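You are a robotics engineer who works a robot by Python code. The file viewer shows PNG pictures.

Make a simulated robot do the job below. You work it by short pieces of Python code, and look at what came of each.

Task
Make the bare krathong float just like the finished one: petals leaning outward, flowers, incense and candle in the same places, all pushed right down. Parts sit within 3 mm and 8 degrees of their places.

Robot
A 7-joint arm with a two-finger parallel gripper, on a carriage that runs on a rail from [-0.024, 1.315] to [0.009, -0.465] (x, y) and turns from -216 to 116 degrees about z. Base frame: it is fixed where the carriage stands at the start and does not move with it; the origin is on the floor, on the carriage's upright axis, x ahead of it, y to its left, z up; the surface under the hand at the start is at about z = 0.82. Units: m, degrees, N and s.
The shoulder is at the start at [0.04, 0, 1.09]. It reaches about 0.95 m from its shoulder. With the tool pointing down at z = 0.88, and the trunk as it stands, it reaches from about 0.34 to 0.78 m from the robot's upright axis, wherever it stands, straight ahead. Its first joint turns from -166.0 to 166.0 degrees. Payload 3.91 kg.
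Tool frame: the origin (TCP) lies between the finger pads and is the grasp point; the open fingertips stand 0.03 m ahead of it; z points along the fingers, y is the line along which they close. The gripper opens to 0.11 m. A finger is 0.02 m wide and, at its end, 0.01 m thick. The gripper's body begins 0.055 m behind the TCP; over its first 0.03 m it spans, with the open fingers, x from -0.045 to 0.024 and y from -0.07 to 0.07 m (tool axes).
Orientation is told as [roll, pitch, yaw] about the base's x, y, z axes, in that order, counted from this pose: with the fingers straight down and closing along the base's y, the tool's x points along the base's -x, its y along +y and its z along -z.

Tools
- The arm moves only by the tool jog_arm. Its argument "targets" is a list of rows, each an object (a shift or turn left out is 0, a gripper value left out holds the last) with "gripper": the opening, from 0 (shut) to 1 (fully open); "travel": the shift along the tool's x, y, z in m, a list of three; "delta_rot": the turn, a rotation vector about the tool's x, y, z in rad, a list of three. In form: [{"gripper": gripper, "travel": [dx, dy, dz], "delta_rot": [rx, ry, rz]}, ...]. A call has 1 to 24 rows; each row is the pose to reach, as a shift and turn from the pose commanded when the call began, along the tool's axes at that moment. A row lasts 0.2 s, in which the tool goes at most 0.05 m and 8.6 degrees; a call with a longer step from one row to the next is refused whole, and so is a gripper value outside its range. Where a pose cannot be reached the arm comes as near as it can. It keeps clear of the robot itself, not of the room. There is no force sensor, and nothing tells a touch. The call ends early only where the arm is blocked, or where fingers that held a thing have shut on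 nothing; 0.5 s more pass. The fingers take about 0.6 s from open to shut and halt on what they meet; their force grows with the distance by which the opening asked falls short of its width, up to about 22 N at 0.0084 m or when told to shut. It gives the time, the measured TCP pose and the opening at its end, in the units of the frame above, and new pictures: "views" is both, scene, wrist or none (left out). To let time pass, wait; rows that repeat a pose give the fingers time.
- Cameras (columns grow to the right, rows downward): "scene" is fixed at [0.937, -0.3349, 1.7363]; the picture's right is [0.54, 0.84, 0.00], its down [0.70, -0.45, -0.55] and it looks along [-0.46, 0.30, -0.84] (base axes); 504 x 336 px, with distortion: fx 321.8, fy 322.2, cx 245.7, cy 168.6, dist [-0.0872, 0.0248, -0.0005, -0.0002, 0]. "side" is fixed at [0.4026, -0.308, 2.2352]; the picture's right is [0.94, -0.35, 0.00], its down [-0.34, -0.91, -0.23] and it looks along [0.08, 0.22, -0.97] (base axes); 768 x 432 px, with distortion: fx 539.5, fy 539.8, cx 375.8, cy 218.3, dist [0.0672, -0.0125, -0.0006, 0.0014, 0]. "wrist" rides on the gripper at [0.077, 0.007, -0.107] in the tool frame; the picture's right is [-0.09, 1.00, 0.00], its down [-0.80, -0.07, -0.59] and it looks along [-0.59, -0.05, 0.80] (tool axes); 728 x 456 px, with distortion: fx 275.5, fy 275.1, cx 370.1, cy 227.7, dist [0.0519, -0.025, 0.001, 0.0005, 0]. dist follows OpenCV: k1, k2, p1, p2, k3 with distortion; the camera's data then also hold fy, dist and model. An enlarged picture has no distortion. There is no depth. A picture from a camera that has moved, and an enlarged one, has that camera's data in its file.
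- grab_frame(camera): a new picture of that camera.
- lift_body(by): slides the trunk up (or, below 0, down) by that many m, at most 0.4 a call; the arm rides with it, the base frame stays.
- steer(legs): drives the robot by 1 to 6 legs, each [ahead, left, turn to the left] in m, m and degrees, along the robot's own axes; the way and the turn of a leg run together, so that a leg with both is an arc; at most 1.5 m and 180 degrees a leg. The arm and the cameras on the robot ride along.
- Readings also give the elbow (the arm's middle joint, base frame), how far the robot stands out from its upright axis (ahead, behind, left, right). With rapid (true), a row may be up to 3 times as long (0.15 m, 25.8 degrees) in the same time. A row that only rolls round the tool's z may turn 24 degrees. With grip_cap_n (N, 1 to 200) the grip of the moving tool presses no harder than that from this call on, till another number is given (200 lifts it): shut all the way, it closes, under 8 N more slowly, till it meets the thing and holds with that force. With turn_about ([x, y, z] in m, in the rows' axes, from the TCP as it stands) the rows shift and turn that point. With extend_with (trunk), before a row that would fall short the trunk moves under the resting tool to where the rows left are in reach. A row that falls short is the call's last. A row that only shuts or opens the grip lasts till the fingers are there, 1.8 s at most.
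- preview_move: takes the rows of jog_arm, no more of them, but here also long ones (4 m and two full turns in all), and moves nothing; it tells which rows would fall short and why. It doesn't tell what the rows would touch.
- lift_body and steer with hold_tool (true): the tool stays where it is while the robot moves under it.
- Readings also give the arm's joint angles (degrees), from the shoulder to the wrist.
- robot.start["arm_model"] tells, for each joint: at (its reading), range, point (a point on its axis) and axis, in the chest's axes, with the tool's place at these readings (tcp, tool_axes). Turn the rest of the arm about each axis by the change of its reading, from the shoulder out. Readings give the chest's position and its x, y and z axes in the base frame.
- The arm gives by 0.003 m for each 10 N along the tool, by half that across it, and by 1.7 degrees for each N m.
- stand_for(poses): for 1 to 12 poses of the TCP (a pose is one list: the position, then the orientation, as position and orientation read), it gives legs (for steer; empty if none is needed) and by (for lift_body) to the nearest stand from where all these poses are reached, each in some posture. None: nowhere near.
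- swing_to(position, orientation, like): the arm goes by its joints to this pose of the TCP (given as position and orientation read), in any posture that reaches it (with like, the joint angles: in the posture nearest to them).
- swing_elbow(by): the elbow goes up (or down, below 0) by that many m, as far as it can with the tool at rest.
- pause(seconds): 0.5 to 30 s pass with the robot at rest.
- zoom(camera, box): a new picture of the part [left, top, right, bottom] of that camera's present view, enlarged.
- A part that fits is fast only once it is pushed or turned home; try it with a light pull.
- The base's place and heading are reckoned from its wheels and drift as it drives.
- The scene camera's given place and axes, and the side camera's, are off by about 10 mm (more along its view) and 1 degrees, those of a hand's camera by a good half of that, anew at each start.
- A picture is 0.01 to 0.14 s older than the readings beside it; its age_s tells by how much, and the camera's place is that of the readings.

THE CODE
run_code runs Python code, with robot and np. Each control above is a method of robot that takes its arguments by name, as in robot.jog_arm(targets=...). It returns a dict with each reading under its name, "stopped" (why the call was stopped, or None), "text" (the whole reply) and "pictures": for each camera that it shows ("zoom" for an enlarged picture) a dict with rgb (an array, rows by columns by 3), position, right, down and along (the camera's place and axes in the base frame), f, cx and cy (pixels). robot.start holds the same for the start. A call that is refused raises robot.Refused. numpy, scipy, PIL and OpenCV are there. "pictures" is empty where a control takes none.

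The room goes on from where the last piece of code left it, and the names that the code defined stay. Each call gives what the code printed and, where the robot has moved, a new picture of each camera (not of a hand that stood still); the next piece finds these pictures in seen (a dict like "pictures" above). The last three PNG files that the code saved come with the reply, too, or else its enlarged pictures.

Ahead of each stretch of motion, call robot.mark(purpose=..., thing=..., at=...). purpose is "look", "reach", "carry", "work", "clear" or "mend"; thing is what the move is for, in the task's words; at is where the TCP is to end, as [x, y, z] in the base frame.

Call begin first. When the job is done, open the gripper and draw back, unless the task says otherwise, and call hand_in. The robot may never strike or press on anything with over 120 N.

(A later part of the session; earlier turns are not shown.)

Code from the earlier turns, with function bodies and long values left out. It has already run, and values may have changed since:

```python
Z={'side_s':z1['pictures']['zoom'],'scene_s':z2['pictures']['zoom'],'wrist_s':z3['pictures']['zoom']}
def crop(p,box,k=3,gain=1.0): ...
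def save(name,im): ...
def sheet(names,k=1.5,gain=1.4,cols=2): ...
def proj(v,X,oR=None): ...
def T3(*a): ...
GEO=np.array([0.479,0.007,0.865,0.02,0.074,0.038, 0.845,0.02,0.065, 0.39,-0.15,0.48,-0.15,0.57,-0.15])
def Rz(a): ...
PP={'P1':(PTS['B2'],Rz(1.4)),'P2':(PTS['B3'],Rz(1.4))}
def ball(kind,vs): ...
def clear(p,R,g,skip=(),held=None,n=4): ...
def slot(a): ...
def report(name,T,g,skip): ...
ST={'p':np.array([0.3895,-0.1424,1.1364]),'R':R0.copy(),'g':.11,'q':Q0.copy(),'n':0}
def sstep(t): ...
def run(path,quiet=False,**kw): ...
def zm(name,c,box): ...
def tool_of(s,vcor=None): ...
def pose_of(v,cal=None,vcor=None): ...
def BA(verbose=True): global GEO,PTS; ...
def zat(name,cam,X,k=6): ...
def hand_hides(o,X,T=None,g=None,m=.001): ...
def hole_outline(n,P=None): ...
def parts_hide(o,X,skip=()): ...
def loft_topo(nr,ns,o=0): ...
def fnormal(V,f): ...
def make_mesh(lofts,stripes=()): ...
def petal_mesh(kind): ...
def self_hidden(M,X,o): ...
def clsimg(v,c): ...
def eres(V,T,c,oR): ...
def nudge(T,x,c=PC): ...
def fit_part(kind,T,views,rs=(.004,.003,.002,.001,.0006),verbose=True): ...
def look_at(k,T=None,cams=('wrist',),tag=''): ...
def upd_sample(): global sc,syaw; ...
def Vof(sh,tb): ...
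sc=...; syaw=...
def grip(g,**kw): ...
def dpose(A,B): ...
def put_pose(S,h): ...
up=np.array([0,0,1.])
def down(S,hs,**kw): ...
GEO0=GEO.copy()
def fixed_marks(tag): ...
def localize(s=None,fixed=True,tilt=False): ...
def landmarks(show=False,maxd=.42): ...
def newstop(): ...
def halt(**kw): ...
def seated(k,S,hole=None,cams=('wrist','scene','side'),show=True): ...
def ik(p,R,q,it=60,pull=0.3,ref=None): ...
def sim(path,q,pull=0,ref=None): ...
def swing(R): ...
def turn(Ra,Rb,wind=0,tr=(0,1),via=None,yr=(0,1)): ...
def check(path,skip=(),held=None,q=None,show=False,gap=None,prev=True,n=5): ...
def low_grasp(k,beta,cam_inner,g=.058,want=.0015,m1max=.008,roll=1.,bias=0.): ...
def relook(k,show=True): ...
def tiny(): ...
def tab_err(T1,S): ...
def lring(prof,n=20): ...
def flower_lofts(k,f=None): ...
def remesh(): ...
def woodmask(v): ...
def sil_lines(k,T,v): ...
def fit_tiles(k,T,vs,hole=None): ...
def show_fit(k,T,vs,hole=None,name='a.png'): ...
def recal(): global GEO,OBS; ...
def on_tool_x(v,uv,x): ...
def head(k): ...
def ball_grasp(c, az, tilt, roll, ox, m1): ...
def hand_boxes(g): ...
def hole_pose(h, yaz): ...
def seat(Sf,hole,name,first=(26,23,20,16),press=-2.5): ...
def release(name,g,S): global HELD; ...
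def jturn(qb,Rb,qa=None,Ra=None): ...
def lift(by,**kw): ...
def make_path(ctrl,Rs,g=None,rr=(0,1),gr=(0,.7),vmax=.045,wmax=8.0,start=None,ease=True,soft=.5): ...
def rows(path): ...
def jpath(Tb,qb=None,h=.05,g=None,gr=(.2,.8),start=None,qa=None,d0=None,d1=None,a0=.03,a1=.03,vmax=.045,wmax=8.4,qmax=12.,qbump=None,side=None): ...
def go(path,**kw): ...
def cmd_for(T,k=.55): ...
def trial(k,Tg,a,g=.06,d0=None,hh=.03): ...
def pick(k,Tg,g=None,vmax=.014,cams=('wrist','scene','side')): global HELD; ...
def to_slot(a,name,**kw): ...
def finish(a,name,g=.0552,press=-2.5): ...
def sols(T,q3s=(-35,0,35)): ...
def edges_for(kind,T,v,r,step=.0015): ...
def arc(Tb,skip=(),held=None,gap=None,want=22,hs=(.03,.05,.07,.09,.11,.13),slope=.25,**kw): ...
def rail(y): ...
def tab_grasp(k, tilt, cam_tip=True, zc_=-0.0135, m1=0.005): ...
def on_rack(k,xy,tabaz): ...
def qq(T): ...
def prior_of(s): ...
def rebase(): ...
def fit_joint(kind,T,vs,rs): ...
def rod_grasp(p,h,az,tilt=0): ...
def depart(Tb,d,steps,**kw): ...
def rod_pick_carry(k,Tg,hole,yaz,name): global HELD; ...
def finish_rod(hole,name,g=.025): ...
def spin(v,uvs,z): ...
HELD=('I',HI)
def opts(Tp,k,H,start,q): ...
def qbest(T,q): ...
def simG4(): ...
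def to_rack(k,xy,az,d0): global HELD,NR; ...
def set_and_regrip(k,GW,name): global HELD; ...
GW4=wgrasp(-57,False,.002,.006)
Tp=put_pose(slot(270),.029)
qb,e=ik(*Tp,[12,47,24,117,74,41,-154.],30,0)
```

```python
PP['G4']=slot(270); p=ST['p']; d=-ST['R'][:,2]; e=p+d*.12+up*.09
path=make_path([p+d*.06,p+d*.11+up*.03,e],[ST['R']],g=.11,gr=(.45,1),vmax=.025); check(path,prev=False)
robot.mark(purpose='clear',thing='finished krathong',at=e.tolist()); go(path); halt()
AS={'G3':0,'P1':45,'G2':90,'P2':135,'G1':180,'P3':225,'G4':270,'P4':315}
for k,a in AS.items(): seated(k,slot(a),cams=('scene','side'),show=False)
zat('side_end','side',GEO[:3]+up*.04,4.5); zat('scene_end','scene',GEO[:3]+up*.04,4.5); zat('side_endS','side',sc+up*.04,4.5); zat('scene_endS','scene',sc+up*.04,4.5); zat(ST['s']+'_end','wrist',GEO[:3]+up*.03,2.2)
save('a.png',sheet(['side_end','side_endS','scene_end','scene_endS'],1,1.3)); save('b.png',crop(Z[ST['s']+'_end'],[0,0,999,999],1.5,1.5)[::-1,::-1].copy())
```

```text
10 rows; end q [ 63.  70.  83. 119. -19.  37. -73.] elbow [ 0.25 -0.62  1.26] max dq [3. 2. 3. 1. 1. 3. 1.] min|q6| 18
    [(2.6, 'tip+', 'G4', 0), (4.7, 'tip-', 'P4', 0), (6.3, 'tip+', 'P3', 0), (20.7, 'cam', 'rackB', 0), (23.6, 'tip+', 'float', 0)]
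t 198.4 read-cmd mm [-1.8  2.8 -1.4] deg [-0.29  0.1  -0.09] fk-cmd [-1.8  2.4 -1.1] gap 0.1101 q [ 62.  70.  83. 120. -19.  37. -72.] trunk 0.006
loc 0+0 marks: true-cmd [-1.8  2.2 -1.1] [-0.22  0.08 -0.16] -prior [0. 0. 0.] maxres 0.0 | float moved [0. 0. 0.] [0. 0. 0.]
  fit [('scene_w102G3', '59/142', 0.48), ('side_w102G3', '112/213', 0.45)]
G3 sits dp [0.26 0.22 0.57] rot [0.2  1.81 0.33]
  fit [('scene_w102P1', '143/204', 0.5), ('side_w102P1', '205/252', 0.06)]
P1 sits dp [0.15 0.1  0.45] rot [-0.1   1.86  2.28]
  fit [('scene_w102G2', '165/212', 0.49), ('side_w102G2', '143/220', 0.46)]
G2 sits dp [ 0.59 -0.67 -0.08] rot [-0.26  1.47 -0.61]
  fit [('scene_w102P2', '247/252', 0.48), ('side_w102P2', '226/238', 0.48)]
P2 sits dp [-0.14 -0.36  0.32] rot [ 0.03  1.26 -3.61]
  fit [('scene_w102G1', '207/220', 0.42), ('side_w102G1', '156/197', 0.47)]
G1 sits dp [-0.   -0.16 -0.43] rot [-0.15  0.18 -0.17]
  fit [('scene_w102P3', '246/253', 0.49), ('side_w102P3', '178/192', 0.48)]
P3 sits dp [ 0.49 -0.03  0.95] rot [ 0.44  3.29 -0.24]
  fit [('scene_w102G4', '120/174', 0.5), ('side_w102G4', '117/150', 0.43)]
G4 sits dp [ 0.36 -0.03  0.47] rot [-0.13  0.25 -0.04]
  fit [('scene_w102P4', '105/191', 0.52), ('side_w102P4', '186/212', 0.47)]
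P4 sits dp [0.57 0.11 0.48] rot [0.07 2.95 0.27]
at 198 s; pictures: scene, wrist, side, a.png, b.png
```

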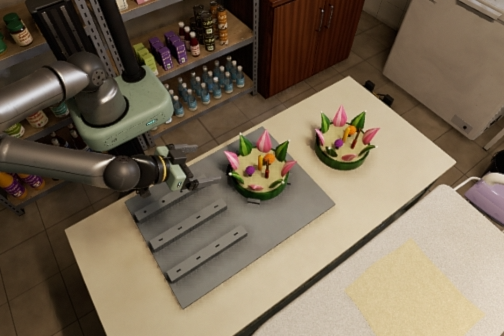

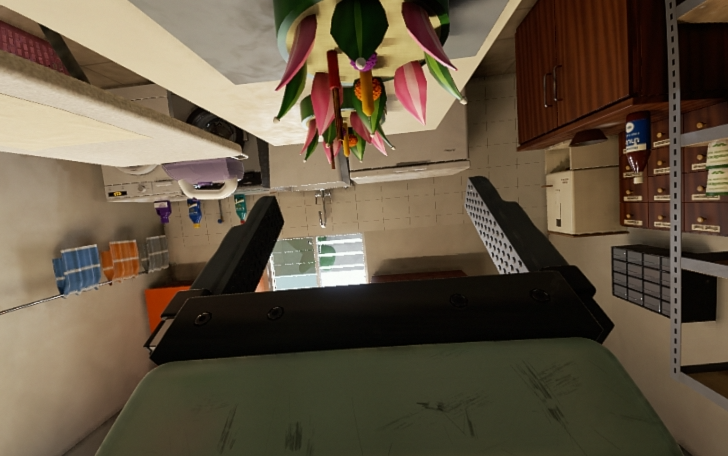

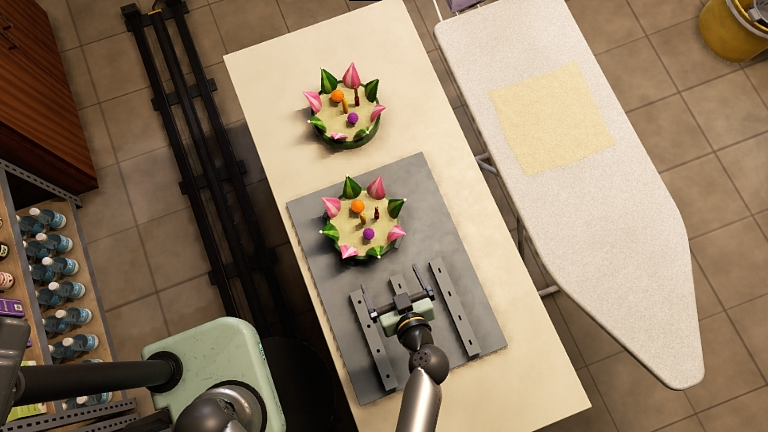

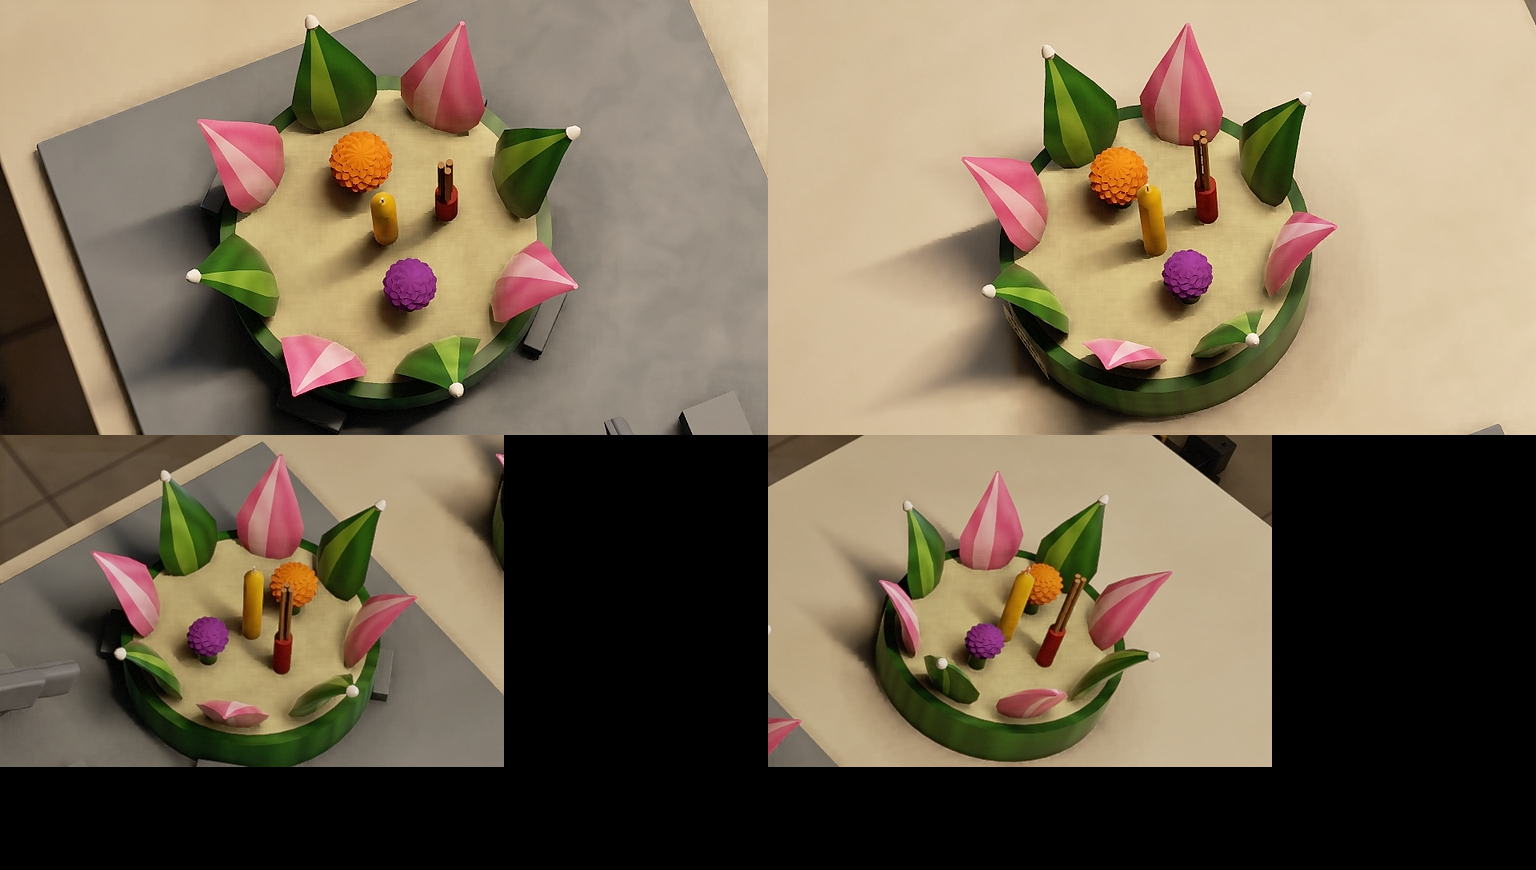

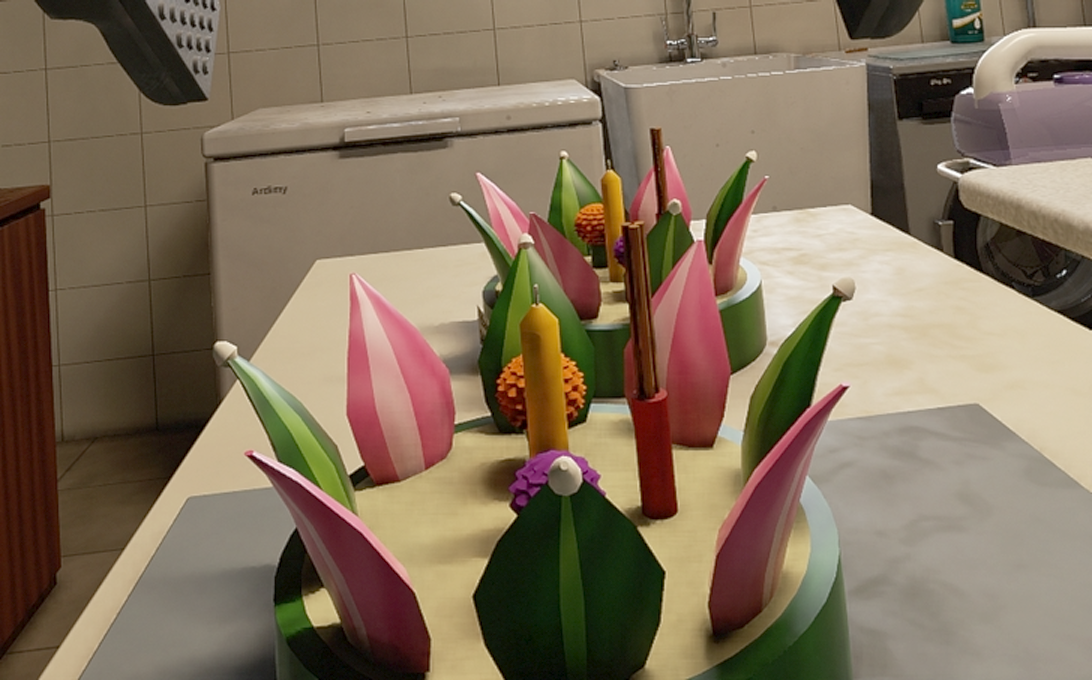

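```python
def rel(X,c,yaw): return (Rz(-yaw)@(X-c)*1000).round(1)
fy=np.degrees(GEO[3])
for n,a,b in (('wick',[(382,200),(253,567-435)],[(1148-768,186),(1030-768,568-435)]),('incense top',[(446,164.5),(287,589.5-435)],[(1200-768,136.5),(1080-768,577-435)])):
    A=T3(('side_end',a[0]),('scene_end',a[1])); B=T3(('side_endS',b[0]),('scene_endS',b[1])); print(n,'made',rel(A[0],GEO[:3],fy),'sample',rel(B[0],sc,syaw),np.round(A[1][0]*1000,1),np.round(B[1][0]*1000,1))
for k,h in (('O','hN'),('V','hS'),('I','hE')):
    S=(PTS[h].copy(),np.eye(3)); T=seated(k,S,cams=('scene','side'),show=False); print('   mid offset mm',((T[0]+T[1][:,2]*.028-S[0]-up*.028)*1000).round(1))
print('float moved in all',((GEO[:2]-GEO0[:2])*1000).round(1),np.degrees(GEO[3]-GEO0[3]))
```

```text
wick made [ 0.1 -0.2 81.5] sample [ 0.2 -0.4 81.6] 0.2 0.6
incense top made [38.   0.9 98.4] sample [ 37.5   0.3 100.3] 0.4 0.3
  fit [('scene_w102O', '66/86', 0.66), ('side_w102O', '51/64', 0.51)]
O sits dp [ 0.25 -0.17  0.94] rot [-0.34  0.68  0.66]
   mid offset mm [ 0.6 -0.   0.9]
  fit [('scene_w102V', '64/74', 0.55), ('side_w102V', '48/51', 0.67)]
V sits dp [ 1.09 -1.08  1.66] rot [-1.18 -0.35  0.84]
   mid offset mm [ 0.9 -0.5  1.7]
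  fit [('scene_w102I', '65/72', 0.46), ('side_w102I', '56/61', 0.27)]
I sits dp [-0.45  0.4   0.1 ] rot [-0.22  0.19  1.97]
   mid offset mm [-0.4  0.5  0.1]
float moved in all [2.9 0.7] -0.20898999059818912
at 198 s; pictures: a.png
```

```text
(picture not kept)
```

```python
for k,kind,h,a in (('V','purple','hS',270),('O','orange','hN',90)):
    for nm,c,vs in (('made',PTS[h],['side_end','scene_end']),('sample',sc+Rz(syaw+a)[:,0]*GEO[5],['side_endS','scene_endS'])):
        T,_=fit_part(k,(c.copy(),np.eye(3)),vs,(.002,.001,.001),False); print(k,nm,'head offset',((T[0]+T[1][:,2]*.028-c-up*.028)*1000).round(1),end=' ')
        print('centroid',((ball(kind,[(v,proj(v,c+up*.03)[0]) for v in vs])[0]-c)*1000).round(1) if k=='V' else '')
save('a.png',sheet([crop(Z['scene_end'],[170,120,330,250],5,1.5),crop(Z['scene_endS'],[180,120,340,250],5,1.5)]))
```

```text
V made head offset [ 0.9 -0.3  1.5] centroid [ 0.7 -0.2 28.2]
V sample head offset [0.3 0.2 0.9] centroid [ 0.1  0.4 28.2]
O made head offset [ 0.5 -0.   0.7] centroid 
O sample head offset [0.1 0.  0.7] centroid
at 198 s; pictures: a.png
```

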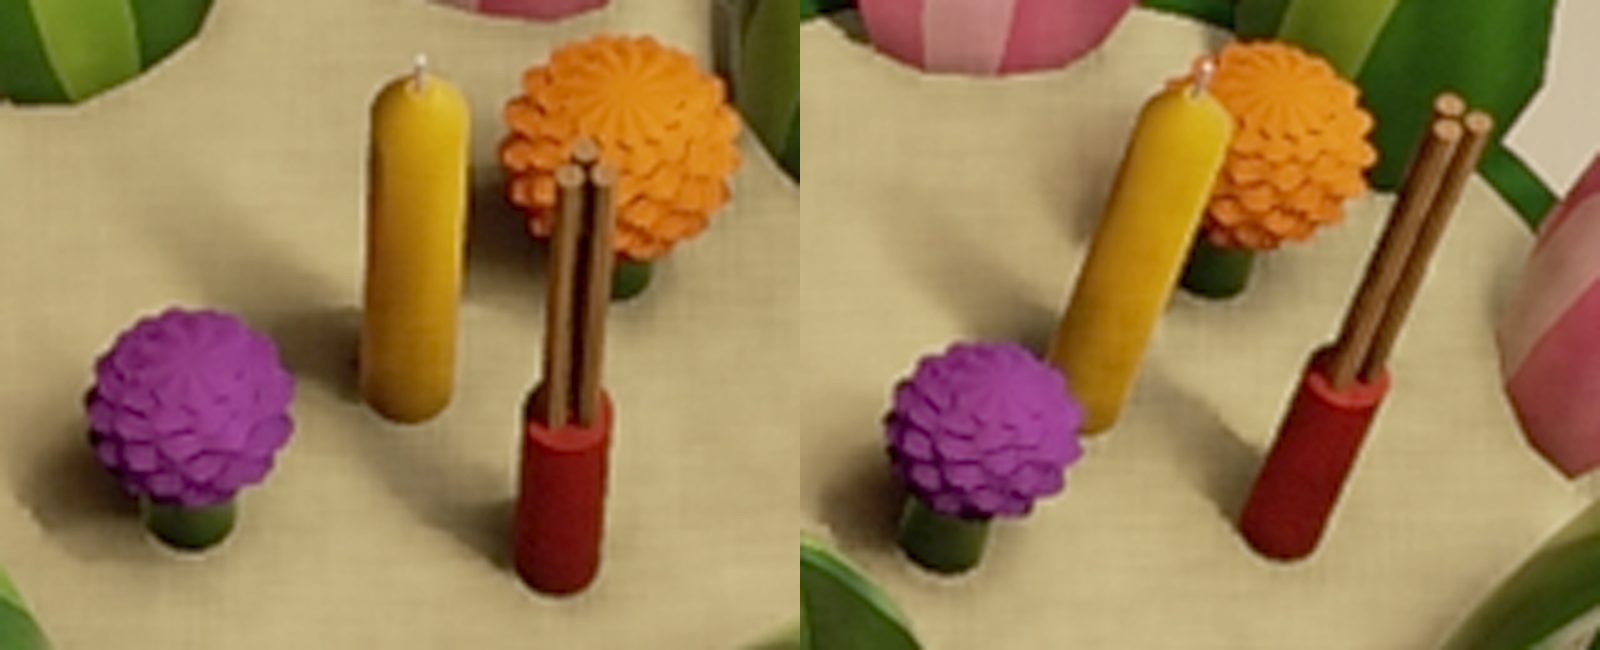

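Request:
hand_in()

```text
Handed in.
```

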